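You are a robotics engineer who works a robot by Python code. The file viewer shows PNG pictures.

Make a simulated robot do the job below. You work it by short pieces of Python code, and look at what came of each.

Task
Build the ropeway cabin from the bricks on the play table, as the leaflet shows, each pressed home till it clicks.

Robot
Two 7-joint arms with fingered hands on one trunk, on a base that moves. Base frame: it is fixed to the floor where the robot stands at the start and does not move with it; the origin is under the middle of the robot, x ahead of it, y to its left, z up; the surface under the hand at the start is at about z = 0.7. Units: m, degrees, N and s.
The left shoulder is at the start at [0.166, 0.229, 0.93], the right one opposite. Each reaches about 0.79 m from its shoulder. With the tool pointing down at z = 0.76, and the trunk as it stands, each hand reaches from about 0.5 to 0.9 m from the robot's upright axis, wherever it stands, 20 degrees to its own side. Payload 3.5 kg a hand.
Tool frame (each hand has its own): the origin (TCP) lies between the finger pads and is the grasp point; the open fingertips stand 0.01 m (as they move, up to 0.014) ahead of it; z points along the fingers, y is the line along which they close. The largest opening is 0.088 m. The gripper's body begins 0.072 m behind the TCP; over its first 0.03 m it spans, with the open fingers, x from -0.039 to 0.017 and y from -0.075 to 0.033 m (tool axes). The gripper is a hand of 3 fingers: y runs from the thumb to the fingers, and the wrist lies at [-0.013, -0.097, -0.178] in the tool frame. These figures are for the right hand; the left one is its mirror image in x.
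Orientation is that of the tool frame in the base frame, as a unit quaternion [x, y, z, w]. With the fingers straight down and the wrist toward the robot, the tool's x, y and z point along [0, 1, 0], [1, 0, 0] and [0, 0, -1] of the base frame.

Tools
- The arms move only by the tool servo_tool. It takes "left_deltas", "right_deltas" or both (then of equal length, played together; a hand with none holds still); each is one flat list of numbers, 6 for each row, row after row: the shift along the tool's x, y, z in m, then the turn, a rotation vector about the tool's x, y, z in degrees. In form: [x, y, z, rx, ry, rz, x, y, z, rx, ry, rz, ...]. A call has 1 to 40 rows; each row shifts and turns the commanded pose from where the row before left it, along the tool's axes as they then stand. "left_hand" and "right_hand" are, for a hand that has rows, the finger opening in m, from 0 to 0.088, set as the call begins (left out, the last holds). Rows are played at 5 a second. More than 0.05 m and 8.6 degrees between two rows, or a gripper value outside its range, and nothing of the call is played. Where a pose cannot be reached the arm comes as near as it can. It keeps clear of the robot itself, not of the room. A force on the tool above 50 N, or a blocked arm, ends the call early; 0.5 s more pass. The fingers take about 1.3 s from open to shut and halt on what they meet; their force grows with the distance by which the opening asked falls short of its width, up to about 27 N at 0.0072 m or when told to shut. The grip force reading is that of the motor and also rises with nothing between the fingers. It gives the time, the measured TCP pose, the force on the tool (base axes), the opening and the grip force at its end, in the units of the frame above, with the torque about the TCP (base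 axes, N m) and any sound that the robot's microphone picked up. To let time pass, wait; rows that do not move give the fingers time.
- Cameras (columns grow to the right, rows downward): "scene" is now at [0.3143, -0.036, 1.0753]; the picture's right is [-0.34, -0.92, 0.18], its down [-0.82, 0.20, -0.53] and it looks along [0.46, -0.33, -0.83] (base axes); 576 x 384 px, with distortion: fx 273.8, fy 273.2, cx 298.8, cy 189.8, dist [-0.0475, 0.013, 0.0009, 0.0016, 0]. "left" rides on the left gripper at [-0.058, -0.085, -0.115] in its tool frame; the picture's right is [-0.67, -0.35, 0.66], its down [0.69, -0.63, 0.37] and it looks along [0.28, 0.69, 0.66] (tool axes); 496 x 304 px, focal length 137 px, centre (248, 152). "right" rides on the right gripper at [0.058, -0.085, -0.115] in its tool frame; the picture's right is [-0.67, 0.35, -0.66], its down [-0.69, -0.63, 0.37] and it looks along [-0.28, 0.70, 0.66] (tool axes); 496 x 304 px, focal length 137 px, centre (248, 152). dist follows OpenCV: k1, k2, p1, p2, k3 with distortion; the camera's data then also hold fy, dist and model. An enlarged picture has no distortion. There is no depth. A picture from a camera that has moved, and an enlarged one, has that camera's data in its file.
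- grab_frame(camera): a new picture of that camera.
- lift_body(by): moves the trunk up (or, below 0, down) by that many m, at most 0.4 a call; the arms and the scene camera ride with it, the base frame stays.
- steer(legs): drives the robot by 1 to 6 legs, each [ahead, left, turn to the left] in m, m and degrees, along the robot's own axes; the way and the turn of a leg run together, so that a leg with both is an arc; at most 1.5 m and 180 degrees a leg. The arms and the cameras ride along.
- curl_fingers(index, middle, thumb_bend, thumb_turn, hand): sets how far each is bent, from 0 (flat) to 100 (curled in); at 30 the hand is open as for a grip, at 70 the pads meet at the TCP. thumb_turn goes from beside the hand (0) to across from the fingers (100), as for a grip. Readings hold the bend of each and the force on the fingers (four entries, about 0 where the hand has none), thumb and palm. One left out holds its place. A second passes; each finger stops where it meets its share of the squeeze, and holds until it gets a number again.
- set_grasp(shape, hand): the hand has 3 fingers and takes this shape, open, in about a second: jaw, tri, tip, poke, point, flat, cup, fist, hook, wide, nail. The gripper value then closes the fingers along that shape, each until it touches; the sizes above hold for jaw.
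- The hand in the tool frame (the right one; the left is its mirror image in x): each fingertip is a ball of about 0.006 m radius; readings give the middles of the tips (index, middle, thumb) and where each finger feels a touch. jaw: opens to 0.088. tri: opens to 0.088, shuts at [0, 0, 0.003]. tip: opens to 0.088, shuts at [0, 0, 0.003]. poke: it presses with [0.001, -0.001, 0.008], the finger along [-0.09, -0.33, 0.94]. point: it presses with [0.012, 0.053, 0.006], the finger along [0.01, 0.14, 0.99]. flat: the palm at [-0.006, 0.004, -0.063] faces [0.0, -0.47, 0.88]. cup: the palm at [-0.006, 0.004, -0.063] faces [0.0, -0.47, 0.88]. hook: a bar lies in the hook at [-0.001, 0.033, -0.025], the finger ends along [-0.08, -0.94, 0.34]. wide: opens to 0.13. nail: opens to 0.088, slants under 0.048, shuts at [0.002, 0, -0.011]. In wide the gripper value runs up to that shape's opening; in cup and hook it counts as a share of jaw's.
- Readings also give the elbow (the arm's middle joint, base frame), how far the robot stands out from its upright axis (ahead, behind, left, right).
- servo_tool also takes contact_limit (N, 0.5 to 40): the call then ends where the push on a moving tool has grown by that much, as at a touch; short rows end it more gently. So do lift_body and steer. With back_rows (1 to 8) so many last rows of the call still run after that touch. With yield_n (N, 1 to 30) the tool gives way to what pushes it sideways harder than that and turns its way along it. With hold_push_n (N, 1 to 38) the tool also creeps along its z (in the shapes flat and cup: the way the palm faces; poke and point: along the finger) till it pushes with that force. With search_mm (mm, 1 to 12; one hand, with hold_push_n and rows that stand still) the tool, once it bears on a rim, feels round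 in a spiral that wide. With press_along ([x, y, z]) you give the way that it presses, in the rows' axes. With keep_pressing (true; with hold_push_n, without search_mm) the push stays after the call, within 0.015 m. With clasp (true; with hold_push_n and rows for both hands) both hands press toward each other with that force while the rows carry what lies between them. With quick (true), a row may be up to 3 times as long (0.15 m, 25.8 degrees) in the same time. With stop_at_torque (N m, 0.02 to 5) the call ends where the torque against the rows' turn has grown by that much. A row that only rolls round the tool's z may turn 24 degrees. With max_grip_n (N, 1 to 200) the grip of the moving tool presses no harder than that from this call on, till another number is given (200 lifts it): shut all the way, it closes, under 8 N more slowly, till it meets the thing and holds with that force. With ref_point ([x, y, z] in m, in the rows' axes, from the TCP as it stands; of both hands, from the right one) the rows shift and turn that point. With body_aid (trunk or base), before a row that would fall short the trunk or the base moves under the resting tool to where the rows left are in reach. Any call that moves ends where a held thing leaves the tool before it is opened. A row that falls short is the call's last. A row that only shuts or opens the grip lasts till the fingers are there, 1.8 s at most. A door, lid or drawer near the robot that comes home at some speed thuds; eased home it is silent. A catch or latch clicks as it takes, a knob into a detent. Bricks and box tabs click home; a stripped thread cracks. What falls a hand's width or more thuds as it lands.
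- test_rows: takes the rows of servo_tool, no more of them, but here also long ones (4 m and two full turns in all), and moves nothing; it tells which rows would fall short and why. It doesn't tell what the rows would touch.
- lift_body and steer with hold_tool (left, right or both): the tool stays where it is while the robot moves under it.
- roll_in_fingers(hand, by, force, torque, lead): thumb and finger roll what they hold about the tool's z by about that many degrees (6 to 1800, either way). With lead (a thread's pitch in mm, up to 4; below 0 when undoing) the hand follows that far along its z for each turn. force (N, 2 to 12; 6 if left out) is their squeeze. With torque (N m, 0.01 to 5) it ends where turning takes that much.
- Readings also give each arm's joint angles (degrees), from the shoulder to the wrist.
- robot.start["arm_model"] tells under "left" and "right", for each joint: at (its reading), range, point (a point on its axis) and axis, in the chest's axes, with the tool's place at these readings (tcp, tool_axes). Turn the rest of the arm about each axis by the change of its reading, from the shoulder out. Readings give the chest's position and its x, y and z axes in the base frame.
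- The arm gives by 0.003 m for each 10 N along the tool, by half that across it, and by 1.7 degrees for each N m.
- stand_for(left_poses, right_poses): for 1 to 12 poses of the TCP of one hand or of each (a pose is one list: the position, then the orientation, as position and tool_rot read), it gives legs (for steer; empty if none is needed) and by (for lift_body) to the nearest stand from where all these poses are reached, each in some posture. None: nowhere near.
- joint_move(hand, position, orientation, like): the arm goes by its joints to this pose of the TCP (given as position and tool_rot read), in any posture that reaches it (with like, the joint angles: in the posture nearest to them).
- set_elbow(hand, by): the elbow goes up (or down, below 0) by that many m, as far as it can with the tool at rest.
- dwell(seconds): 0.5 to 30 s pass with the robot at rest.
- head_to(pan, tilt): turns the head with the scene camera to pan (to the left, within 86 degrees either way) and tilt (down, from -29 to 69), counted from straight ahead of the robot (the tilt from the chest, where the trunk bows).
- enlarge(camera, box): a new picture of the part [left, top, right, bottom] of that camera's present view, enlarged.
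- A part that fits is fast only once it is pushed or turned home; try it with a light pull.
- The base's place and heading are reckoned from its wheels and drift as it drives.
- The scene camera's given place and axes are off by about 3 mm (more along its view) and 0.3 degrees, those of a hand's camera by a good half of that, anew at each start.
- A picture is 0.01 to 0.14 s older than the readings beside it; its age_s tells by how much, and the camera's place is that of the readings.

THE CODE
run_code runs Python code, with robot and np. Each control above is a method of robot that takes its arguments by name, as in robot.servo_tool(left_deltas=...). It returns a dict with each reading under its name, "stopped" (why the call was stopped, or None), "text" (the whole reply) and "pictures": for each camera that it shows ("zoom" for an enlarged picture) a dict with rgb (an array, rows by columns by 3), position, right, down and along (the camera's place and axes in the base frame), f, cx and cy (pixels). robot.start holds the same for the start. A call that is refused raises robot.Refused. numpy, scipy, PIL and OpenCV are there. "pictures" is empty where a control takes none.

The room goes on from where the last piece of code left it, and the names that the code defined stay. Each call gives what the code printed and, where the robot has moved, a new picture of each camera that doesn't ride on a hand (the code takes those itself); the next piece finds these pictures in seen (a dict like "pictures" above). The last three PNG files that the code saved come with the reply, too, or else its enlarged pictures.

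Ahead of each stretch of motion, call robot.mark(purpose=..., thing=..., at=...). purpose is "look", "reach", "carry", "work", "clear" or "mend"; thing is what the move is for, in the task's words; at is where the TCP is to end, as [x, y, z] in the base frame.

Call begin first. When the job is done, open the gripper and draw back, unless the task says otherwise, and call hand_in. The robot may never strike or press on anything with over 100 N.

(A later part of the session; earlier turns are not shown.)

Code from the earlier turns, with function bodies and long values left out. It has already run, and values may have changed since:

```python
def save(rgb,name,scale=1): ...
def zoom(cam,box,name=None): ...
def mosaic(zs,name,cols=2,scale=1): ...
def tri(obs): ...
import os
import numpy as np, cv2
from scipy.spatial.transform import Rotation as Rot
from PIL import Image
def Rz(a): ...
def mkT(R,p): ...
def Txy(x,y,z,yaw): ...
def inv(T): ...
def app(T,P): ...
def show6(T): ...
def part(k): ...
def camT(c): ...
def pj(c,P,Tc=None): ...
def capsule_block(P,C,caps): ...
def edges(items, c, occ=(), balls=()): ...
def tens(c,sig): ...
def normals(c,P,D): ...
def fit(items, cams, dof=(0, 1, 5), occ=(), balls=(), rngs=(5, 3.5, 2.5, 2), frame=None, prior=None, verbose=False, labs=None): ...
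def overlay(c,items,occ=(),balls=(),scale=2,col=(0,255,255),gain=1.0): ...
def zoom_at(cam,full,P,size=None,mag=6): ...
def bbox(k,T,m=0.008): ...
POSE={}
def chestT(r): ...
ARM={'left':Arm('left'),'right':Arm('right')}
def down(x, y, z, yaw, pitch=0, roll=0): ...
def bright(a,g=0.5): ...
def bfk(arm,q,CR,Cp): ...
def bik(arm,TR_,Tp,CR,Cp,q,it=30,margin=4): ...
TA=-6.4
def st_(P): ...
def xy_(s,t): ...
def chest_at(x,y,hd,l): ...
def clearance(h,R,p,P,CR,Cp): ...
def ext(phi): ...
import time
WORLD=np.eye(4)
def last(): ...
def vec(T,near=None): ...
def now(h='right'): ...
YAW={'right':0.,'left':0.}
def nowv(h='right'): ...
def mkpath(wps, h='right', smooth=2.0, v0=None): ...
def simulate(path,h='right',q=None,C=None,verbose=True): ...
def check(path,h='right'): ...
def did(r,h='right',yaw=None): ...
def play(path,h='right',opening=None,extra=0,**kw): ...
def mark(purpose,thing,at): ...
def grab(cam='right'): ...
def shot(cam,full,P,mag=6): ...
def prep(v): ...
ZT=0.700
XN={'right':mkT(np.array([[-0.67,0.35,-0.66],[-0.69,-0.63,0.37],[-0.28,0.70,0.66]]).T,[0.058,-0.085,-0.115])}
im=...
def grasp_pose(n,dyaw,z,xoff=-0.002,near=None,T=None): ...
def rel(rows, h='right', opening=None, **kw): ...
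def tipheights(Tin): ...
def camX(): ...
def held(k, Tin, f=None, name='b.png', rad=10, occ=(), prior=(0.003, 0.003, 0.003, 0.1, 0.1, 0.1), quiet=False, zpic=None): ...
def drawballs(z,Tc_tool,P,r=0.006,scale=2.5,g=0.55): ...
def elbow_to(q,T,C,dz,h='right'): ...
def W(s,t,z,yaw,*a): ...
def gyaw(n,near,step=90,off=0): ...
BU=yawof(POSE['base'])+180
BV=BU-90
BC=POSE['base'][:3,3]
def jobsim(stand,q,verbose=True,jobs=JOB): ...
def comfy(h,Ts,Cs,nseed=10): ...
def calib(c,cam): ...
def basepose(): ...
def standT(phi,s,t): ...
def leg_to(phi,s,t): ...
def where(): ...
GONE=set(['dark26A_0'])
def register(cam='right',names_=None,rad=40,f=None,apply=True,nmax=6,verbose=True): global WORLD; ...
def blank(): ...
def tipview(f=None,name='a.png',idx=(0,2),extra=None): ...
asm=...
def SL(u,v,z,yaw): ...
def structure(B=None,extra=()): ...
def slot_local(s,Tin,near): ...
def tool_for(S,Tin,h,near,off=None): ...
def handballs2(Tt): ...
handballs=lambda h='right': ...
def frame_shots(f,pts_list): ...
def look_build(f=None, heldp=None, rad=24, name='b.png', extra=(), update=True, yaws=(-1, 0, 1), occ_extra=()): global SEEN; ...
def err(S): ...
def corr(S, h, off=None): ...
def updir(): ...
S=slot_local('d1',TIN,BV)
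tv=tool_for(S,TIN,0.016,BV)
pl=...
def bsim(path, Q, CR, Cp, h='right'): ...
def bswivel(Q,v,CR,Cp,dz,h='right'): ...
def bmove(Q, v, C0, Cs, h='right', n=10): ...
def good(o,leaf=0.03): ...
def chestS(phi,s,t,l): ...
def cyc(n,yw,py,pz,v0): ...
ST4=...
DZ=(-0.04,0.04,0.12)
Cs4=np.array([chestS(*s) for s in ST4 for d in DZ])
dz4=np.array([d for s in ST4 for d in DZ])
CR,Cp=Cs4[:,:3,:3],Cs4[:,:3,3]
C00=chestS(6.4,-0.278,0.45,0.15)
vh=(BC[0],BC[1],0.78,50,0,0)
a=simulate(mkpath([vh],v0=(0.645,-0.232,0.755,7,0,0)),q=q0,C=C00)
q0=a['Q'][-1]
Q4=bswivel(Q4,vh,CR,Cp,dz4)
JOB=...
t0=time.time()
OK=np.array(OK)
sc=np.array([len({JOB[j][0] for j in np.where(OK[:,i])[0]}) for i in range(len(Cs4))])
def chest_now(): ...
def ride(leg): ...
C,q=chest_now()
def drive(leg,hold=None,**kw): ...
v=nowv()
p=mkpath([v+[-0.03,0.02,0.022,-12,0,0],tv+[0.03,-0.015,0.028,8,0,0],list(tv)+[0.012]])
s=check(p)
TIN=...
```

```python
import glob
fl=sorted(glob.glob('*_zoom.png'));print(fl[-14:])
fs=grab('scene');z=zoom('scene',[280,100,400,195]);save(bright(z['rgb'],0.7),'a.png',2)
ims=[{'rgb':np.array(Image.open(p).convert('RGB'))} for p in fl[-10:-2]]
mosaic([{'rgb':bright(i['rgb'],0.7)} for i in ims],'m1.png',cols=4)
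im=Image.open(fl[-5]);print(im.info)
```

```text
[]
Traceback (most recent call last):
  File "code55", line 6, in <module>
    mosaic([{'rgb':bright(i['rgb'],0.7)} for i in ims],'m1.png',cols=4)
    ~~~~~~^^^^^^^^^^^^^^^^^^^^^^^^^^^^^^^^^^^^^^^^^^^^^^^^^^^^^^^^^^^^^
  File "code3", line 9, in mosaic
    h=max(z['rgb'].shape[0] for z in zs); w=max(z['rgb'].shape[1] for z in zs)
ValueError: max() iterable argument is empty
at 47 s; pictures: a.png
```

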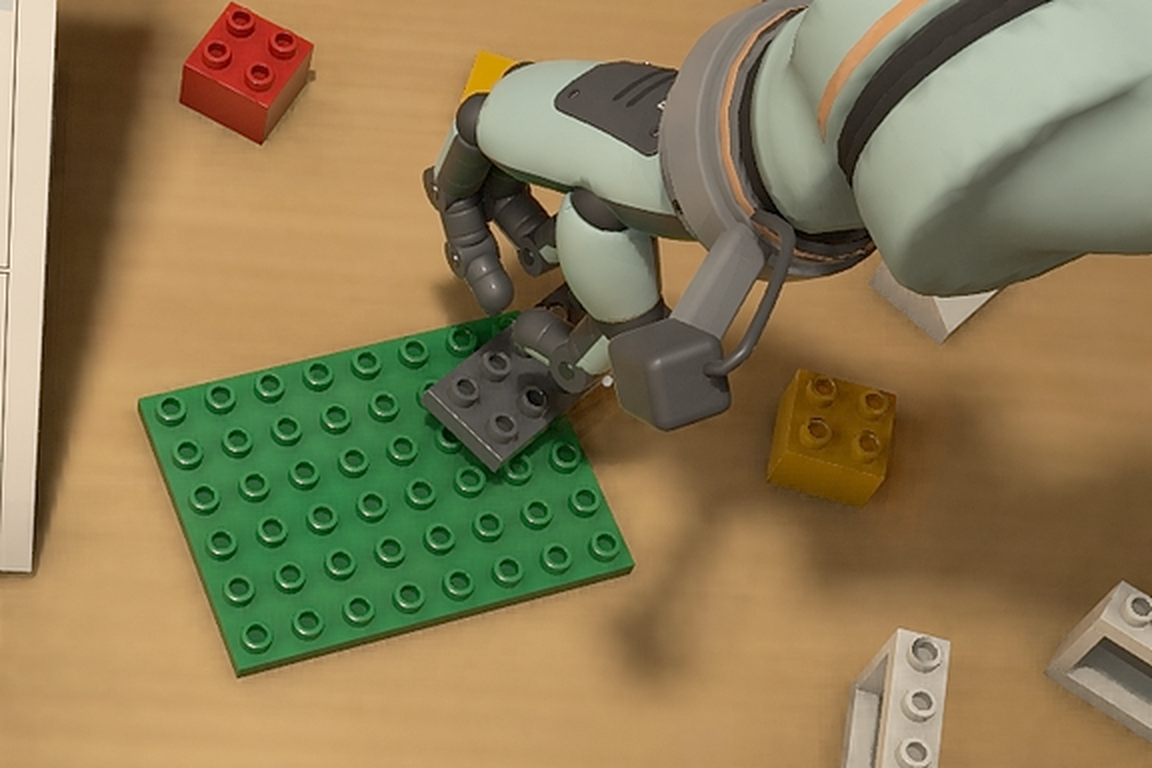

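```python
zsn=z;zh=SEEN['zs'][1]
cs=calib(zsn,'scene');ch=calib(zh,'right')
A,ra=tri([(cs,(423/2,394/2)),(ch,((1358-992)/2,268/2))]);B,rb=tri([(cs,(497/2,464/2)),(ch,((1283-992)/2,440/2))]);print(A,ra,B,rb,np.linalg.norm(A-B))
yv=(A-B)/np.linalg.norm(A-B);xv=np.cross(yv,[0,0,1.]);xv/=np.linalg.norm(xv);xv=xv*np.cos(0.2)+np.array([0,0,-np.sin(0.2)]);zv=np.cross(xv,yv);zv/=np.linalg.norm(zv);yv=np.cross(zv,xv)
T=mkT(np.c_[xv,yv,zv],(A+B)/2+xv*0.048-zv*0.0064);print(show6(T))
f=grab();b=handballs2(inv(WORLD)@camT(f)@inv(XN['right']))
z1_=shot('right',f,bbox('p26',T));z2_=shot('scene',fs,bbox('p26',T))
bb=b+[(app(inv(WORLD)@camT(f),[0,0,-0.008]),0.018)]
for i in range(2):
    M,info=fit([('p26',T)],[z1_],dof=range(6),balls=b,rngs=(7,5,4,3,2.5,2),prior=[.004]*3+[.1]*3);T=M@T;print(show6(T),info)
mosaic([overlay(z1_,[('p26',T)],(),b,gain=1.5),overlay(z2_,[('p26',T)],(),bb,gain=1.5)],'m1.png')
print('corner heights',(app(T,[(x,y,0) for x in(-.048,0,.048) for y in (-.016,.016)])[:,2]*1000).round(1))
print('in base frame',(app(inv(POSE['base'])@T,[(x,y,0) for x in(-.048,0,.048) for y in (-.022,.022)])*1000).round(1).tolist())
TF=T
```

```text
[ 0.42074399 -0.21433863  0.72421542] [array([-0.2, -1.2]), array([-1.7,  1.1])] [ 0.3984351  -0.23494218  0.71828369] [array([-0.4, -0.5]), array([-0.6,  1.1])] 0.030941531972051815
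xyz(mm) [ 441.54 -257.47  705.55] ypr [-47.28  11.46  10.84]
xyz(mm) [ 441.02 -257.65  710.28] ypr [-46.91   8.93  10.92] {'n': 302, 'frac': 0.72, 'rms': 0.87, 'x': array([-0.7 ,  0.01,  4.78, -1.8 , -1.78,  0.35]), 'sd': array([0.25, 0.2 , 0.57, 0.72, 0.64, 0.24])}
xyz(mm) [ 441.19 -258.06  710.22] ypr [-47.63   8.21   9.24] {'n': 317, 'frac': 0.76, 'rms': 0.79, 'x': array([ 0.24, -0.23, -0.02, -1.66,  0.73, -0.47]), 'sd': array([0.22, 0.16, 0.54, 0.6 , 0.57, 0.21])}
corner heights [714.5 719.6 707.7 712.8 700.8 705.9]
in base frame [[32.6, -16.1, 13.6], [12.0, 22.2, 20.6], [73.9, 7.4, 6.7], [53.3, 45.7, 13.7], [115.2, 30.9, -0.1], [94.6, 69.1, 6.9]]
at 47 s; pictures: none, as the robot has not moved
```

```python
print(os.getcwd(),os.listdir('.')[:40])
mosaic([overlay(z1_,[('p26',T)],(),b,gain=1.5),overlay(z2_,[('p26',T)],(),bb,gain=1.5)],'m4.png')
```

```text
/workdir/runs/start0 ['asm.py', 'now.json', '.link', 'm2.png', 'leaf.jpg', 'mot.py', '.new', 'pl.py', 'a.png', '.mark', 'c.png', 'kin.py', 'z0.png', '.shown', 'z1.png', 'm1.png', 'l0.png', 'lib.py', 'printed.txt', 'ba.py', 'pics', 'm3.png', 'z2.png', 'r0.png', 'kin2.py', 'b.png']
at 47 s; pictures: none, as the robot has not moved
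```

View /workdir/runs/start0/m4.png

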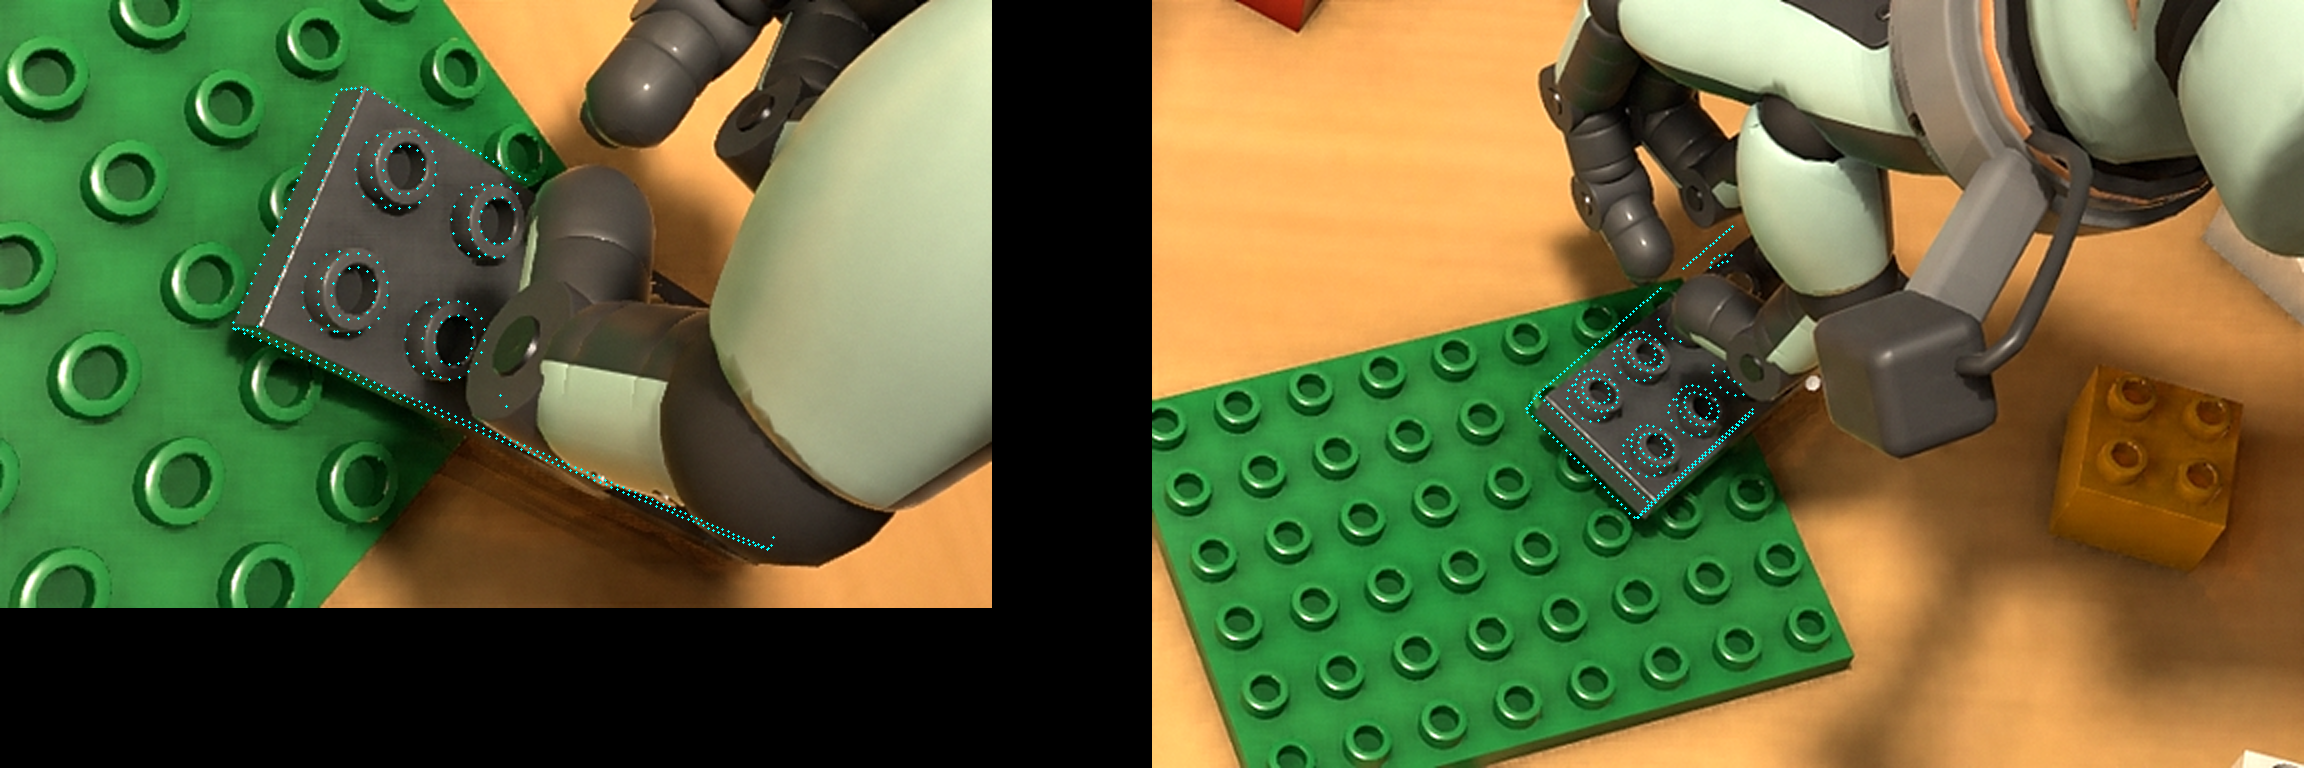

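```python
z2_['mask']=~capsule_block(np.zeros((1,3)),np.ones(3),[]).any()*np.ones(z2_['rgb'].shape[:2],bool)
z2_['mask'][:195,265:]=False
zb_=shot('scene',fs,bbox('base',POSE['base']));M,info=fit([('base',POSE['base'])],[zb_],occ=[('p26',TF)],balls=bb);print('scene base offset',((M@POSE['base']-POSE['base'])[:3,3]*1000).round(2))
z2_['T']=inv(M)@z2_['T']
zb_=shot('right',f,bbox('base',POSE['base']));M,info=fit([('base',POSE['base'])],[zb_],occ=[('p26',TF)],balls=b,dof=(0,1,2));print('hand base offset',((M@POSE['base']-POSE['base'])[:3,3]*1000).round(2))
z1_['T']=inv(M)@z1_['T']
T=TF
for i in range(3):
    M,info=fit([('p26',T)],[z1_,z2_],dof=range(6),balls=b,rngs=(8,6,4,3,2.5,2),prior=[.004]*3+[.1]*3);T=M@T
print(show6(T),info);TF=T
print('in base frame',(app(inv(POSE['base'])@T,[(x,y,0) for x in(-.048,0,.048) for y in (-.016,.016)])*1000).round(1).tolist())
mosaic([overlay(z1_,[('p26',T)],(),b,gain=1.5),overlay(z2_,[('p26',T)],(),b,gain=1.5)],'m1.png',scale=0.8)
```

```text
scene base offset [-0.79 -1.29  0.  ]
hand base offset [0.1  0.06 0.34]
xyz(mm) [ 439.49 -258.78  709.88] ypr [-49.46   9.5    5.1 ] {'n': 736, 'frac': 0.91, 'rms': 0.5, 'x': array([-0.01, -0.01,  0.01, -0.03, -0.01, -0.02]), 'sd': array([0.13, 0.11, 0.32, 0.4 , 0.29, 0.12])}
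in base frame [[29.3, -11.6, 16.4], [14.9, 16.9, 19.2], [71.2, 10.5, 8.5], [56.7, 38.9, 11.3], [113.1, 32.6, 0.6], [98.6, 61.0, 3.4]]
at 47 s; pictures: m1.png
```

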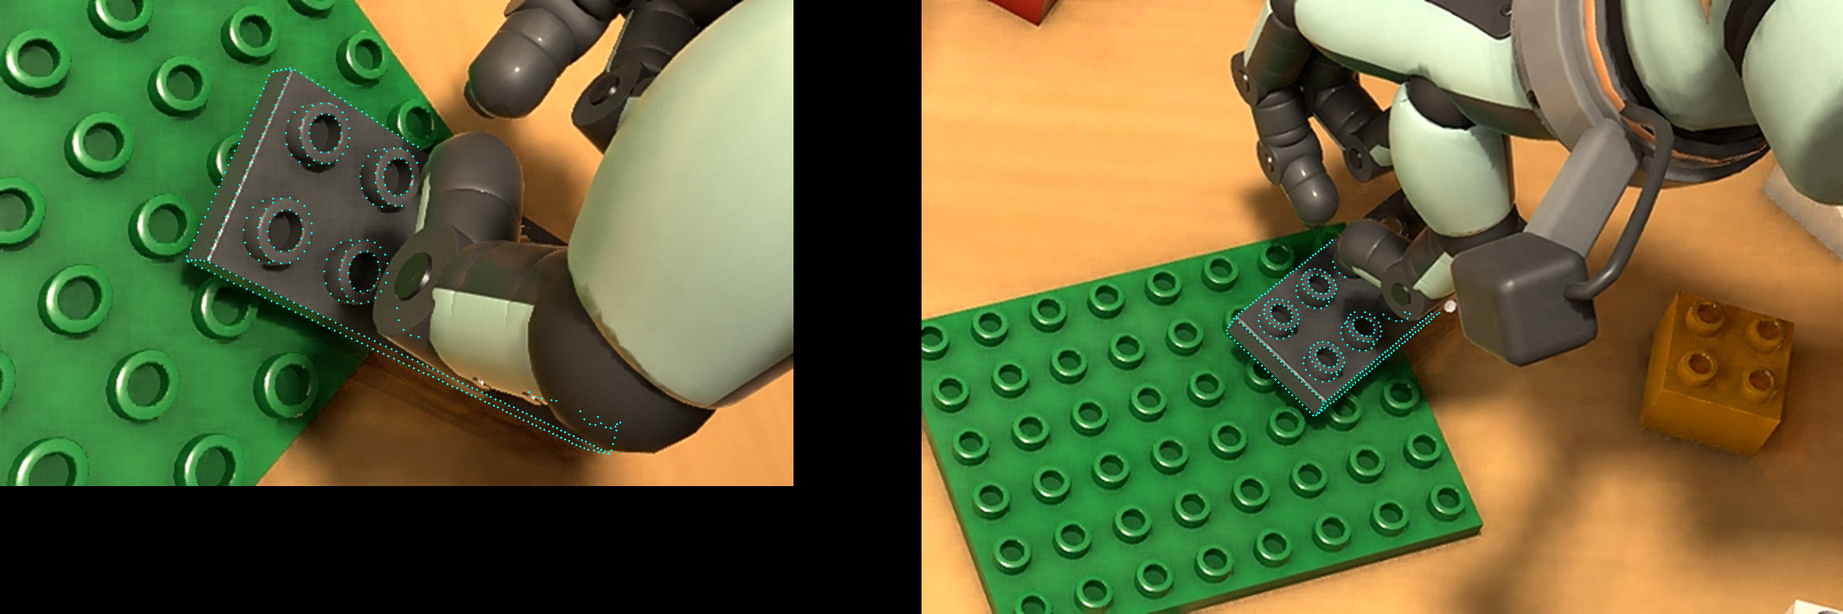

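```python
def tool_at(Tp,x=0.0,z=0.0,dyaw=90,near=None):
    # tool pose: closing across (dyaw 90) or along (0) the part; TCP at part-local (x,0,z)
    return vec(Tp@down(x,0,z,dyaw),near)
pre=tool_at(TF,0.016,0.036,90,40);print(pre.round(3))
p=mkpath([nowv()+[0,-0.003,0.01,2,0,0],pre],smooth=1.5);s=check(p)
mark('mend','dark grey 2x6 plate',pre)
play(p)
did(robot.set_grasp(shape='jaw',hand='right'))
pre2=tool_at(TF,0.016,0.026,90,40)
play(mkpath([list(pre2)+[0.005]],smooth=1.5),opening=0.044,max_grip_n=200,extra=1)
f=grab();tipview(f,idx=(0,1,2))
Tin,z=held('p26',inv(inv(WORLD)@camT(f)@inv(XN['right']))@TF,f,rad=16);tipheights(Tin)
fs=grab('scene');zs=zoom_at('scene',fs,app(WORLD@now(),np.array(last()['right_fingertips'])));save(bright(zs['rgb'],0.6),'c.png',2)
```

```text
[ 0.451 -0.277  0.743 40.543 -5.095  9.499]
sim: rows 4 ikerr 0.0002 leaf 0.103@0 table/wall 0.086 self 0.246 jointmargin 18(j4) q_end [ 12.  96. -41. 115.  60. -10.  38.] elbow [ 0.244 -0.542  1.093]
test: every row is in reach
t=48.9 stop=None | tcp [ 449.  -277.6  742.4] ypr [40.43 -5.12  9.45] | F [0.2, 0.1, 0.4] M [0.02, -0.04, 0.02] | open 0.0001 grip 6.7 ff [0.0, 0.0, 0.1, 0.1, 0.0, 0.0]
   q [10.2, 95.3, -38.7, 114.8, 57.3, -10.1, 39.9] elbow [0.2391, -0.5436, 1.0962] clear [0.143, 0.086, 0.264] chest [-0.0488, -0.0795, 1.0953] tips [[0.0037, 0.0022, -0.0097], [-0.0072, -0.0021, -0.0488], [0.0022, -0.0051, -0.0106]]
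   * right joints allow a turn about the tool's z of : [100.0, 0.0]
t=49.8 stop=None | tcp [ 449.2 -275.9  742.3] ypr [40.43 -5.12  9.45] | F [-0.4, 1.0, -0.1] M [0.01, 0.01, 0.01] | open 0.0764 grip 0.1 ff [0.1, 0.0, 0.0, 0.1, 0.1, 0.0]
   q [10.1, 95.2, -38.5, 114.9, 57.2, -10.3, 40.1] elbow [0.2391, -0.5436, 1.0962] clear [0.142, 0.086, 0.264] chest [-0.0488, -0.0795, 1.0953] tips [[0.0037, 0.0429, 0.0042], [-0.01, 0.0421, 0.0034], [0.0007, -0.0469, 0.0022]]
t=51.3 stop=None | tcp [ 451.4 -276.3  732.4] ypr [40.94 -5.05  9.38] | F [-0.3, -0.1, 0.3] M [0.03, 0.04, -0.05] | open 0.0378 grip 0.1 ff [0.1, 0.0, 0.0, 0.1, 0.0, 0.0]
   q [13.2, 93.9, -42.3, 113.3, 58.9, -9.5, 36.9] elbow [0.2393, -0.5395, 1.0862] clear [0.144, 0.076, 0.264] chest [-0.0488, -0.0795, 1.0953] tips [[0.006, 0.0259, 0.0037], [-0.0086, 0.0255, 0.004], [0.0004, -0.0235, 0.0016]]
   * right joints allow a turn about the tool's z of : [100.0, 0.0]
held p26 xyz(mm) [16.78 -0.26 27.02] ypr [-179.72   -0.66  179.69] sd [0.11 0.11 0.2  0.29 0.27 0.21] frac 0.93 rms 0.44
tips in part frame (mm) [[10.4, 26.1, 23.6], [25.0, 25.8, 23.4], [16.2, -23.3, 25.5]]
at 51 s; pictures: scene, a.png, b.png, c.png
```

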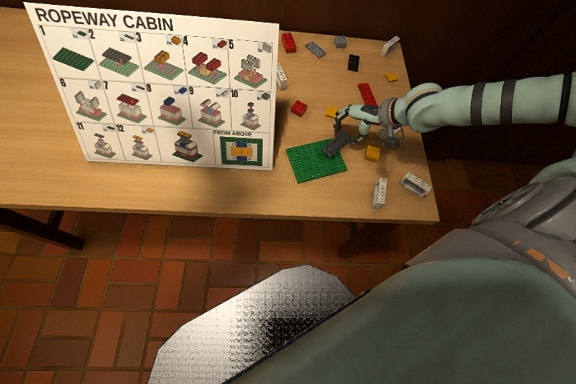

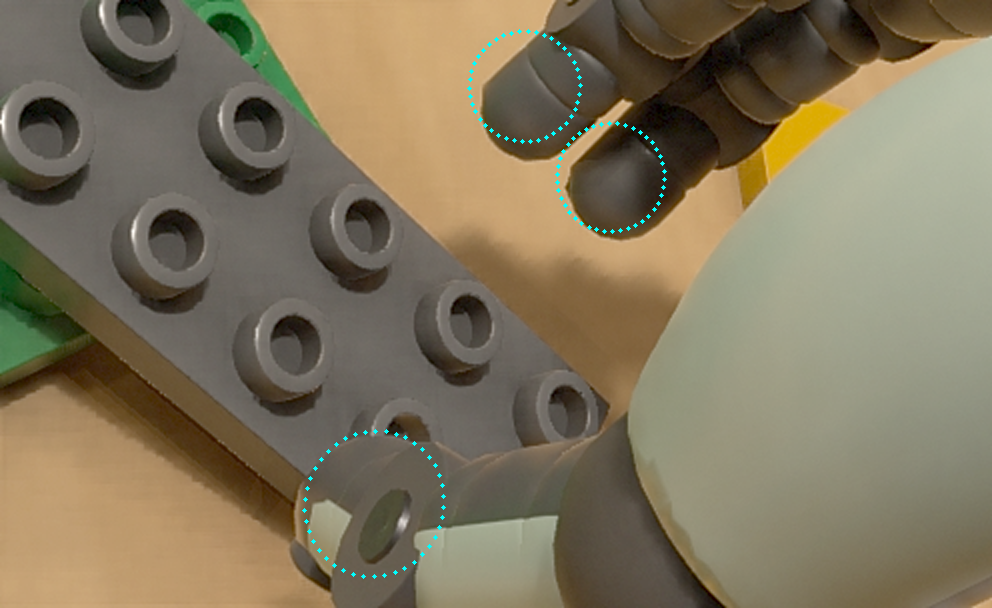

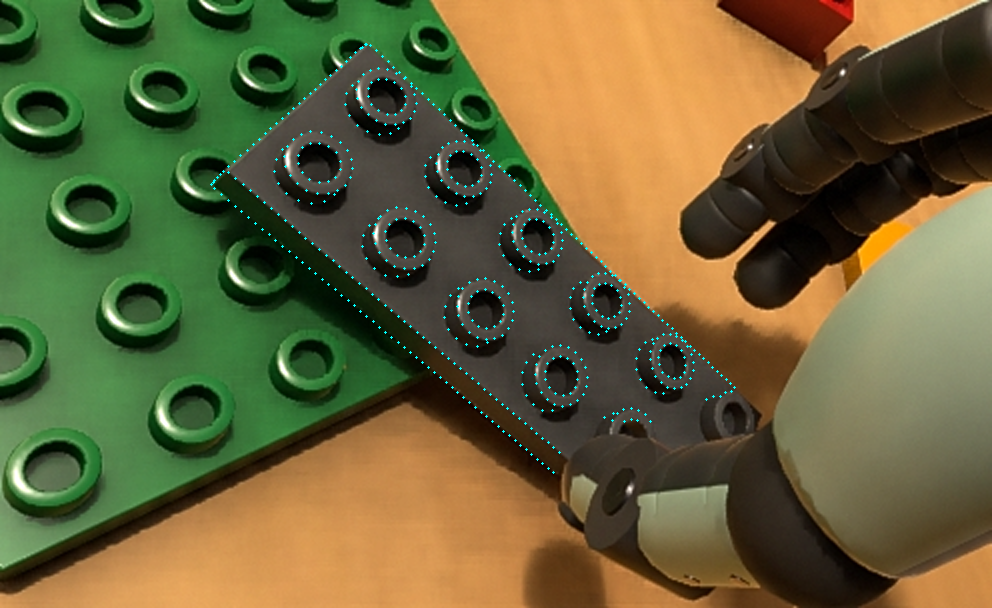

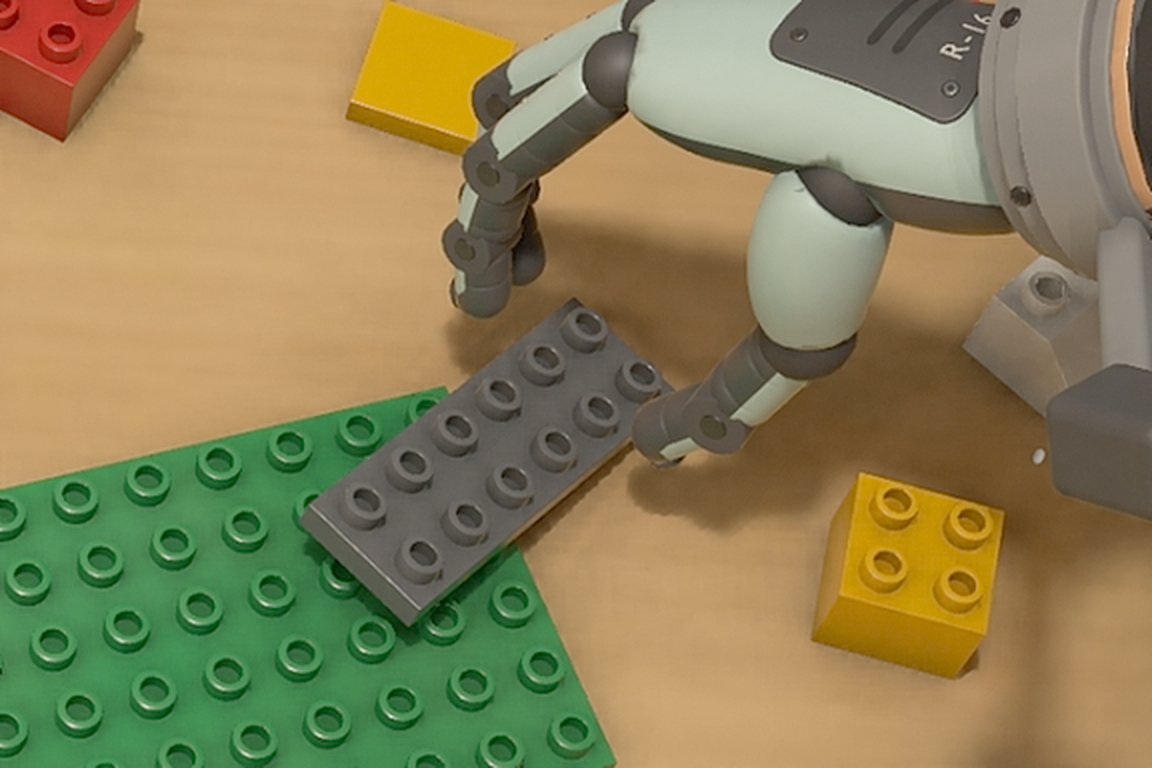

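```python
mark('mend','dark grey 2x6 plate',tool_at(TF,0.016,0.007,90,40))
rel([(0,-0.3,5),(0,0,5),(0,0,5),(0,0,3),(0,0,1.8)],contact_limit=3)
f=grab();Tin,z=held('p26',inv(inv(WORLD)@camT(f)@inv(XN['right']))@TF,f,rad=16);tipheights(Tin)
```

```text
t=52.8 stop=None | tcp [ 449.1 -273.5  714.2] ypr [40.94 -5.05  9.38] | F [0.1, -0.8, -0.1] M [0.03, 0.01, 0.0] | open 0.0431 grip 0.0 ff [0.1, 0.0, 0.0, 0.0, 0.0, 0.1]
   q [12.4, 89.9, -41.9, 111.2, 56.7, -10.6, 36.6] elbow [0.2377, -0.5407, 1.0619] clear [0.144, 0.058, 0.264] chest [-0.0488, -0.0795, 1.0953] tips [[0.0045, 0.028, 0.0039], [-0.0086, 0.0281, 0.0028], [0.0004, -0.0279, 0.0027]]
   * right joints allow a turn about the tool's z of : [110.0, 0.0]
held p26 xyz(mm) [16.84  0.91  7.77] ypr [-179.75   -0.66  179.81] sd [0.11 0.1  0.16 0.26 0.24 0.21] frac 0.94 rms 0.45
tips in part frame (mm) [[12.2, 27.1, 4.1], [25.3, 27.3, 5.4], [16.5, -28.8, 5.2]]
at 53 s; pictures: scene, b.png
```

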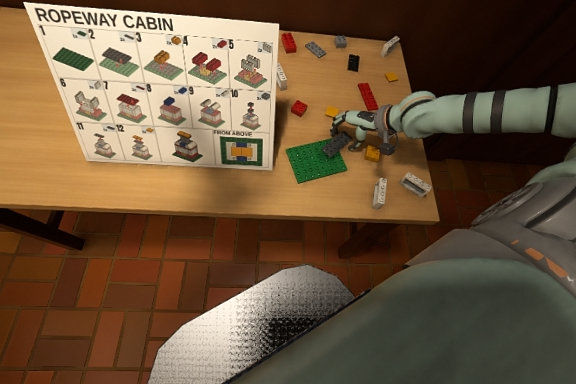

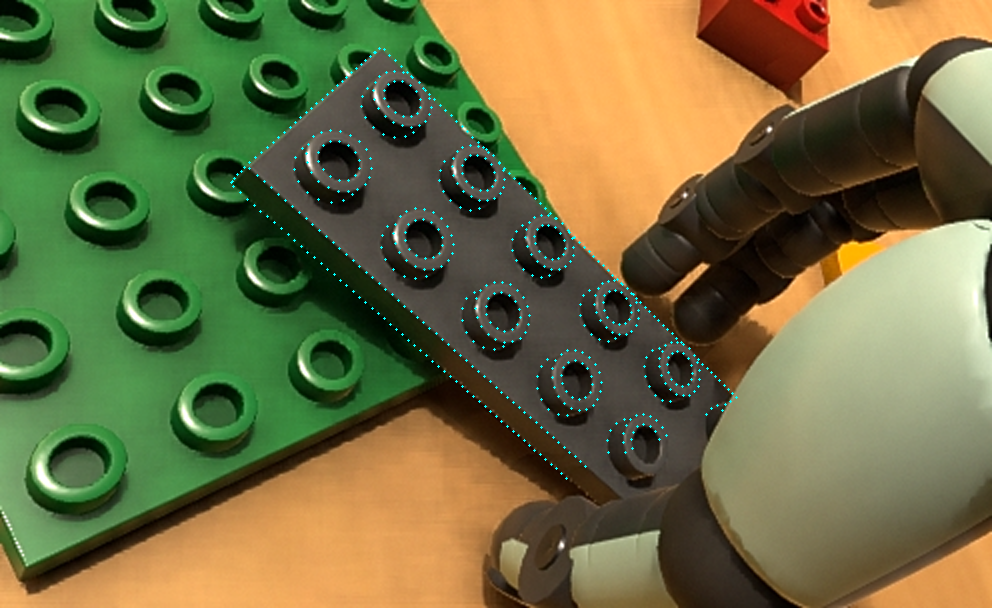

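```python
rel([(0,0.7,1.0),(0,0,0),(0,0,0),(0,0,0)],opening=0.0,max_grip_n=12)
TIN,z=held('p26',Tin,rad=12);tipheights(TIN)
up=now()[:3,:3].T@[0,0,1.]
rel([up*4,up*8,up*8])
TIN,z=held('p26',TIN,rad=12);tipheights(TIN)
```

```text
t=54.0 stop=None | tcp [ 449.9 -272.1  712.7] ypr [40.95 -5.16  9.43] | F [0.6, 0.2, 1.5] M [0.02, -0.02, 0.01] | open 0.0271 grip 11.7 ff [7.2, 2.2, 0.1, 0.0, 7.5, 0.0]
   q [12.7, 89.4, -42.0, 110.9, 56.7, -10.9, 36.5] elbow [0.2428, -0.5393, 1.0621] clear [0.144, 0.056, 0.263] chest [-0.0489, -0.0795, 1.0953] tips [[0.005, 0.0187, 0.004], [-0.0091, 0.0195, 0.0027], [0.0006, -0.0203, 0.0028]]
   * left_mean force : [-0.21, 0.05, -0.03]
   * right_mean force : [0.16, 0.09, 1.02]
   * right_touch : [[0.0045, 0.0161, 0.005], [-0.0088, 0.0153, 0.0024], [-0.0003, -0.017, 0.0021]]
   * right joints allow a turn about the tool's z of : [110.0, 0.0]
held p26 xyz(mm) [16.2  -1.99  5.65] ypr [179.66  -0.44 179.25] sd [0.12 0.11 0.17 0.28 0.25 0.21] frac 0.92 rms 0.44
tips in part frame (mm) [[11.3, 20.6, 2.0], [25.4, 21.3, 3.4], [15.5, -18.4, 2.7]]
t=55.2 stop=None | tcp [ 450.1 -272.1  731.7] ypr [40.94 -5.05  9.38] | F [1.3, 0.1, -0.9] M [-0.02, 0.04, 0.02] | open 0.0263 grip 11.7 ff [7.8, 3.7, 0.0, 0.0, 11.5, 0.0]
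   q [12.2, 92.9, -40.6, 113.6, 57.8, -11.0, 38.3] elbow [0.2407, -0.5427, 1.0807] clear [0.14, 0.075, 0.264] chest [-0.0488, -0.0796, 1.0953] tips [[0.0042, 0.0178, 0.004], [-0.0098, 0.0189, 0.0023], [0.0001, -0.0195, 0.0014]]
   * right_touch : [[0.0044, 0.0146, 0.0037], [-0.0104, 0.0146, 0.0024], [-0.0001, -0.0171, 0.0025]]
   * right joints allow a turn about the tool's z of : [100.0, 0.0]
held p26 xyz(mm) [15.85 -1.7   5.9 ] ypr [179.95   0.89 178.49] sd [0.13 0.11 0.18 0.26 0.27 0.22] frac 0.95 rms 0.46
tips in part frame (mm) [[11.7, 19.4, 2.2], [25.7, 20.5, 3.7], [15.8, -17.9, 3.8]]
at 55 s; pictures: scene, b.png
```

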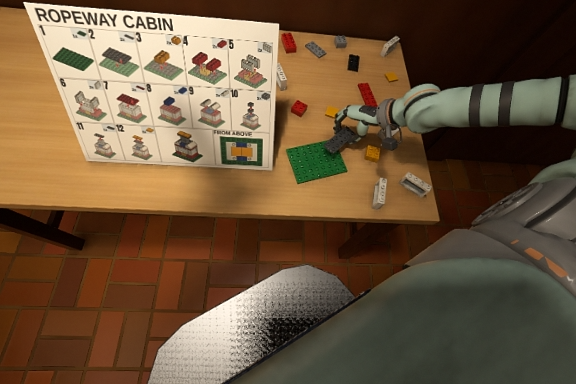

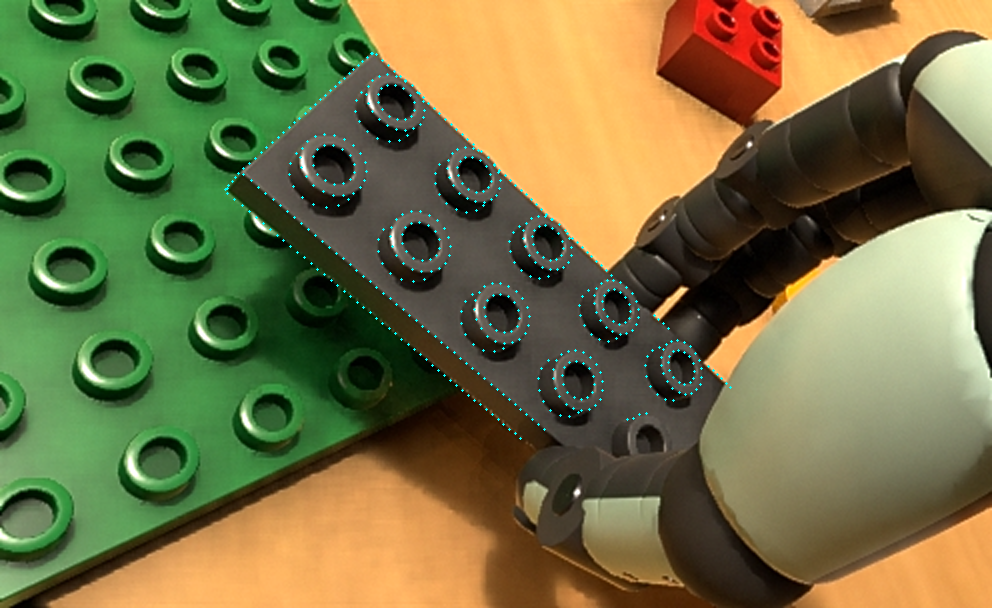

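```python
S=slot_local('d1',TIN,BV);tv=tool_for(S,TIN,0.012,BV);print(tv.round(4))
v=nowv()
p=mkpath([v+[-0.008,0.008,0.008,-3,0.5,-1],tv+[0.008,-0.008,0.012,2,0,0],list(tv)+[0.008]]);s=check(p)
if s['ok']:
    mark('carry','dark grey 2x6 plate',tv)
    play(p)
    look_build(heldp=('p26',TIN));TIN=SEEN['Tin'];err(S)
```

```text
[ 0.3907 -0.2206  0.7241 12.7289 -1.511   0.8904]
sim: rows 8 ikerr 0.0001 leaf 0.092@7 table/wall 0.070 self 0.192 jointmargin 10(j4) q_end [  2.  63. -23. 134.  36. -82.  91.] elbow [ 0.19  -0.523  0.931]
test: every row is in reach
t=57.6 stop=None | tcp [ 390.9 -221.   725. ] ypr [12.51 -1.73  0.95] | F [0.6, -0.7, 0.2] M [-0.04, -0.04, 0.0] | open 0.0263 grip 11.9 ff [7.8, 3.6, 0.0, 0.0, 11.5, 0.0]
   q [1.6, 62.1, -23.1, 134.1, 35.2, -81.8, 91.1] elbow [0.1878, -0.5228, 0.9365] clear [0.092, 0.071, 0.191] chest [-0.0494, -0.0792, 1.0953] tips [[0.0042, 0.0178, 0.004], [-0.0098, 0.0189, 0.0023], [0.0001, -0.0195, 0.0014]]
   * right_touch : [[0.0042, 0.0153, 0.004], [-0.0103, 0.0152, 0.0032], [-0.0008, -0.0172, 0.002]]
   * right joints allow a turn about the tool's z of : [90.0, -50.0]
held p26 xyz(mm) [16.   -1.61  6.34] ypr [179.93   1.11 178.73] sd [0.14 0.04 0.18 0.27 0.28 0.19] frac 0.96 rms 0.45
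build score 0.63 xyz(mm) [ 396.32 -203.25  700.2 ] ypr [-78.61  -0.34   1.68] moved [-4.9 -1.4  0.2] sd [0.08 0.04 0.14 0.15 0.13 0.07] frac 0.65 rms 0.95
off slot: u 0.61 v 4.27 up 14.32 mm | tilt about u -1.16 about v 0.16 yaw 1.11 deg
at 58 s; pictures: scene, b.png
```

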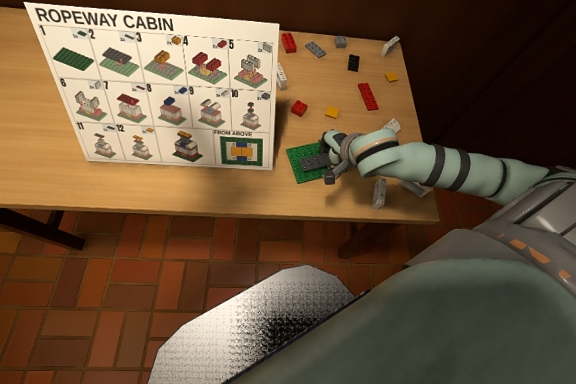

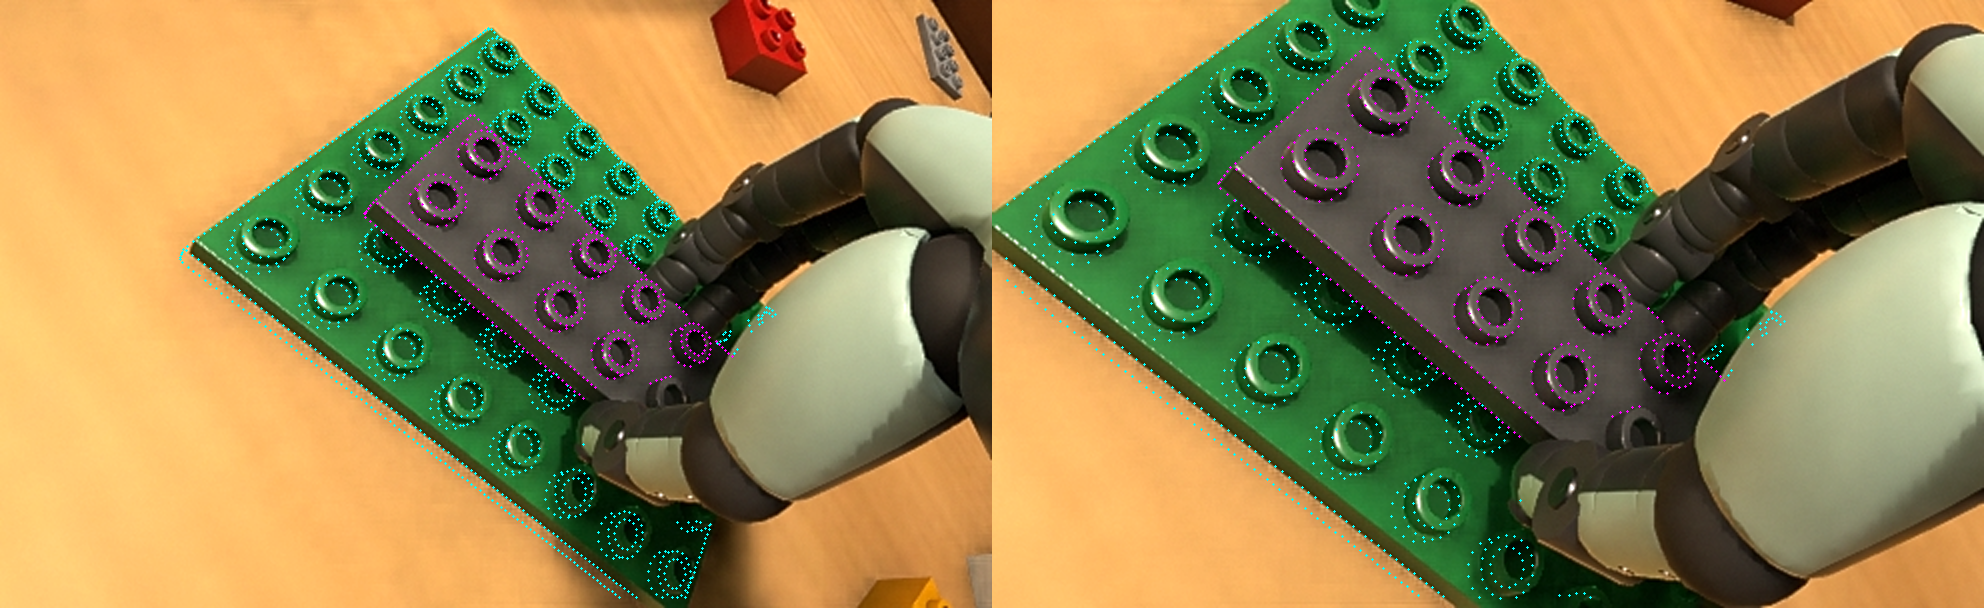

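```python
def coarse3(items,cams,r=0.004,rz=0.002,yaws=(0,),occ=(),balls=(),step=0.0005,sig=1.2,npts=500):
    cen=np.mean([app(T,[0,0,part(k).h]) for k,T in items],axis=0);best=(-1e9,)
    gx=np.arange(-r,r+1e-9,step);gz=np.arange(-rz,rz+1e-9,0.001) if rz else [0.]
    sh=np.array([(i,j,k) for i in gx for j in gx for k in gz],np.float32)
    base=[]
    for c in cams:
        P,D,L=edges(items,c,occ,balls);m=L!=4;P,D=P[m],D[m]
        if len(P)>npts:
            i=np.random.RandomState(0).choice(len(P),npts,replace=False);P,D=P[i],D[i]
        if len(P)>5: base.append((c,P,D))
    for yw in yaws:
        M=mkT(Rz(yw),cen-Rz(yw)@cen);sc=np.zeros(len(sh));cnt=0
        for c,P,D in base:
            P=app(M,P);uv,n=normals(c,P,D@M[:3,:3].T);J=np.stack([(pj(c,P+1e-4*e)-uv)/1e-4 for e in np.eye(3)],0).astype(np.float32)
            U=uv.astype(np.float32)[None]+np.einsum('sk,knd->snd',sh,J)
            s=cv2.remap(tens(c,sig),U[...,0],U[...,1],cv2.INTER_LINEAR,borderMode=cv2.BORDER_CONSTANT)
            a=s[...,0]*n[:,0]**2+2*s[...,1]*n[:,0]*n[:,1]+s[...,2]*n[:,1]**2
            sc+=(a-0.5*(s[...,0]+s[...,2]-a)).sum(1);cnt+=len(P)
        i=sc.argmax()
        if sc[i]/cnt>best[0]:best=(sc[i]/cnt,mkT(np.eye(3),sh[i])@M)
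    return best[1],best[0]
asm=asm.replace("M,sc=coarse(it,zs[0],rad=rad,yaws=yaws,occ=occ,balls=b,step=1 if rad<=16 else 2)","M,sc=coarse3(it,zs,r=rad,yaws=yaws,occ=occ,balls=b)").replace("heldp=None,rad=24,name='b.png'","heldp=None,rad=0.005,name='b.png'").replace("yaws=(-1,0,1),occ_extra","yaws=(-0.7,0,0.7),occ_extra")
open('asm.py','w').write(asm);exec(asm)
POSE['base']=Txy(0.4009,-0.2018,ZT,-77.25)
t0=time.time();look_build(heldp=('p26',TIN));TIN=SEEN['Tin'];err(S);print(time.time()-t0)
```

```text
held p26 xyz(mm) [16.   -1.65  6.29] ypr [179.9    1.03 178.72] sd [0.14 0.04 0.19 0.27 0.28 0.19] frac 0.96 rms 0.47
build score 0.87 xyz(mm) [ 397.4  -203.19  701.11] ypr [-7.851e+01 -1.800e-01  2.000e-02] moved [-3.5 -1.4  1.1] sd [0.06 0.03 0.09 0.1  0.08 0.04] frac 0.88 rms 0.5
off slot: u 0.37 v 2.56 up 13.10 mm | tilt about u 0.49 about v 0.07 yaw 1.05 deg
4.03101110458374
at 58 s; pictures: b.png
```

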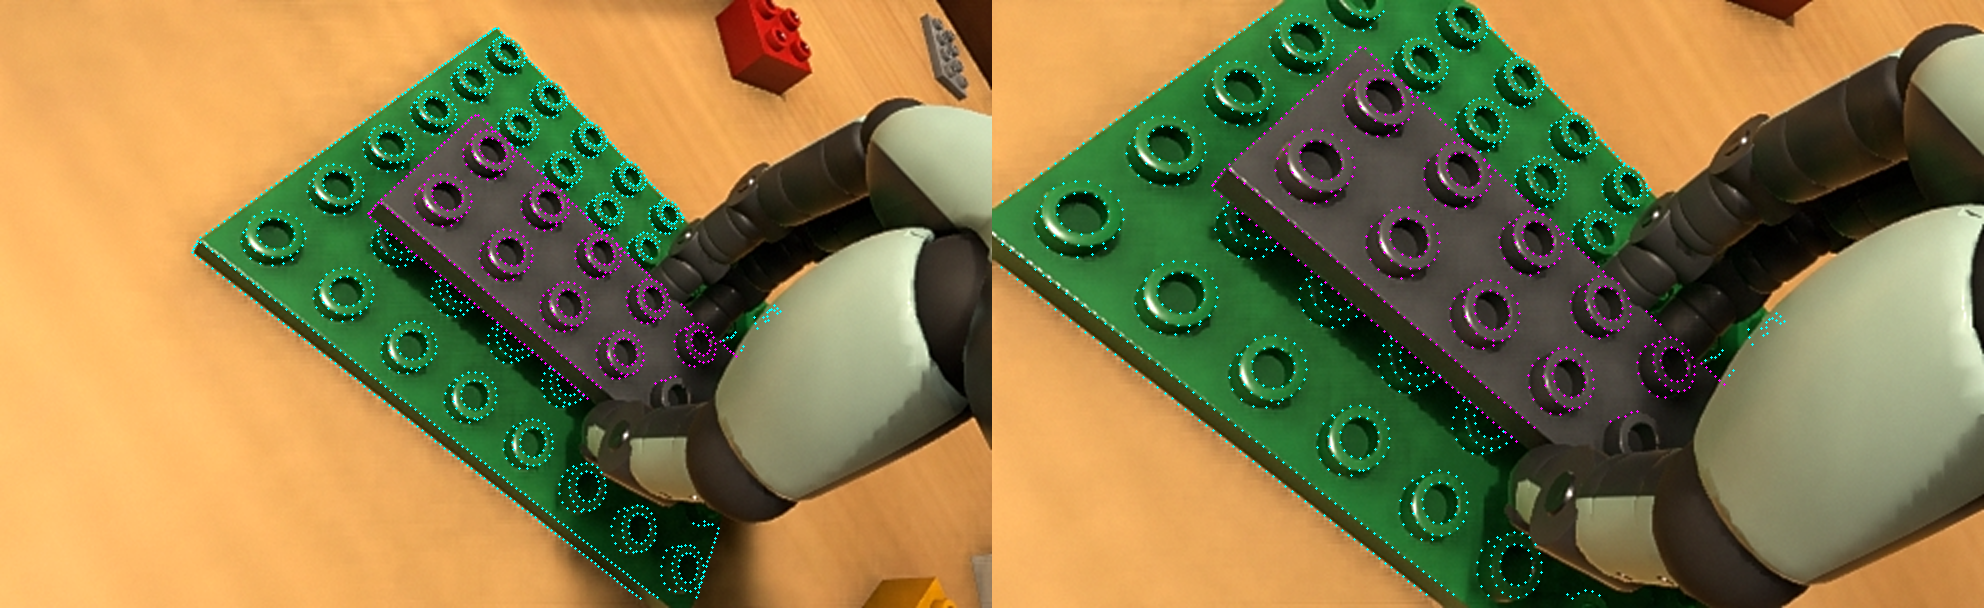

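```python
def step_to(S,h,n=2,off=None,**kw):
    d=corr(S,h,off);r=rel([d/n]*n,**kw);return r
step_to(S,0.009)
look_build(heldp=('p26',TIN),rad=0.003);TIN=SEEN['Tin'];err(S)
```

```text
t=58.5 stop=None | tcp [ 387.4 -219.3  722.2] ypr [11.61 -1.1   1.19] | F [0.5, 1.0, -0.6] M [0.0, 0.02, 0.02] | open 0.0263 grip 12.0 ff [7.9, 3.8, 0.0, 0.0, 11.4, 0.0]
   q [1.5, 61.3, -23.3, 134.0, 35.3, -82.7, 91.8] elbow [0.1826, -0.5208, 0.927] clear [0.091, 0.068, 0.19] chest [-0.0494, -0.0792, 1.0953] tips [[0.0042, 0.0178, 0.004], [-0.0098, 0.0189, 0.0023], [0.0001, -0.0195, 0.0014]]
   * right_touch : [[0.0046, 0.0151, 0.0032], [-0.0101, 0.0156, 0.0033], [0.0003, -0.0167, 0.0019]]
   * right joints allow a turn about the tool's z of : [90.0, -50.0]
held p26 xyz(mm) [15.99 -1.7   6.27] ypr [179.93   1.12 178.6 ] sd [0.14 0.04 0.19 0.27 0.27 0.19] frac 0.96 rms 0.47
build score 0.91 xyz(mm) [ 399.31 -201.23  700.95] ypr [-78.46  -0.11   0.15] moved [1.9 2.  0.9] sd [0.06 0.03 0.09 0.1  0.08 0.04] frac 0.89 rms 0.51
off slot: u -0.94 v -0.13 up 10.08 mm | tilt about u -0.27 about v 0.17 yaw 0.12 deg
at 58 s; pictures: scene, b.png
```

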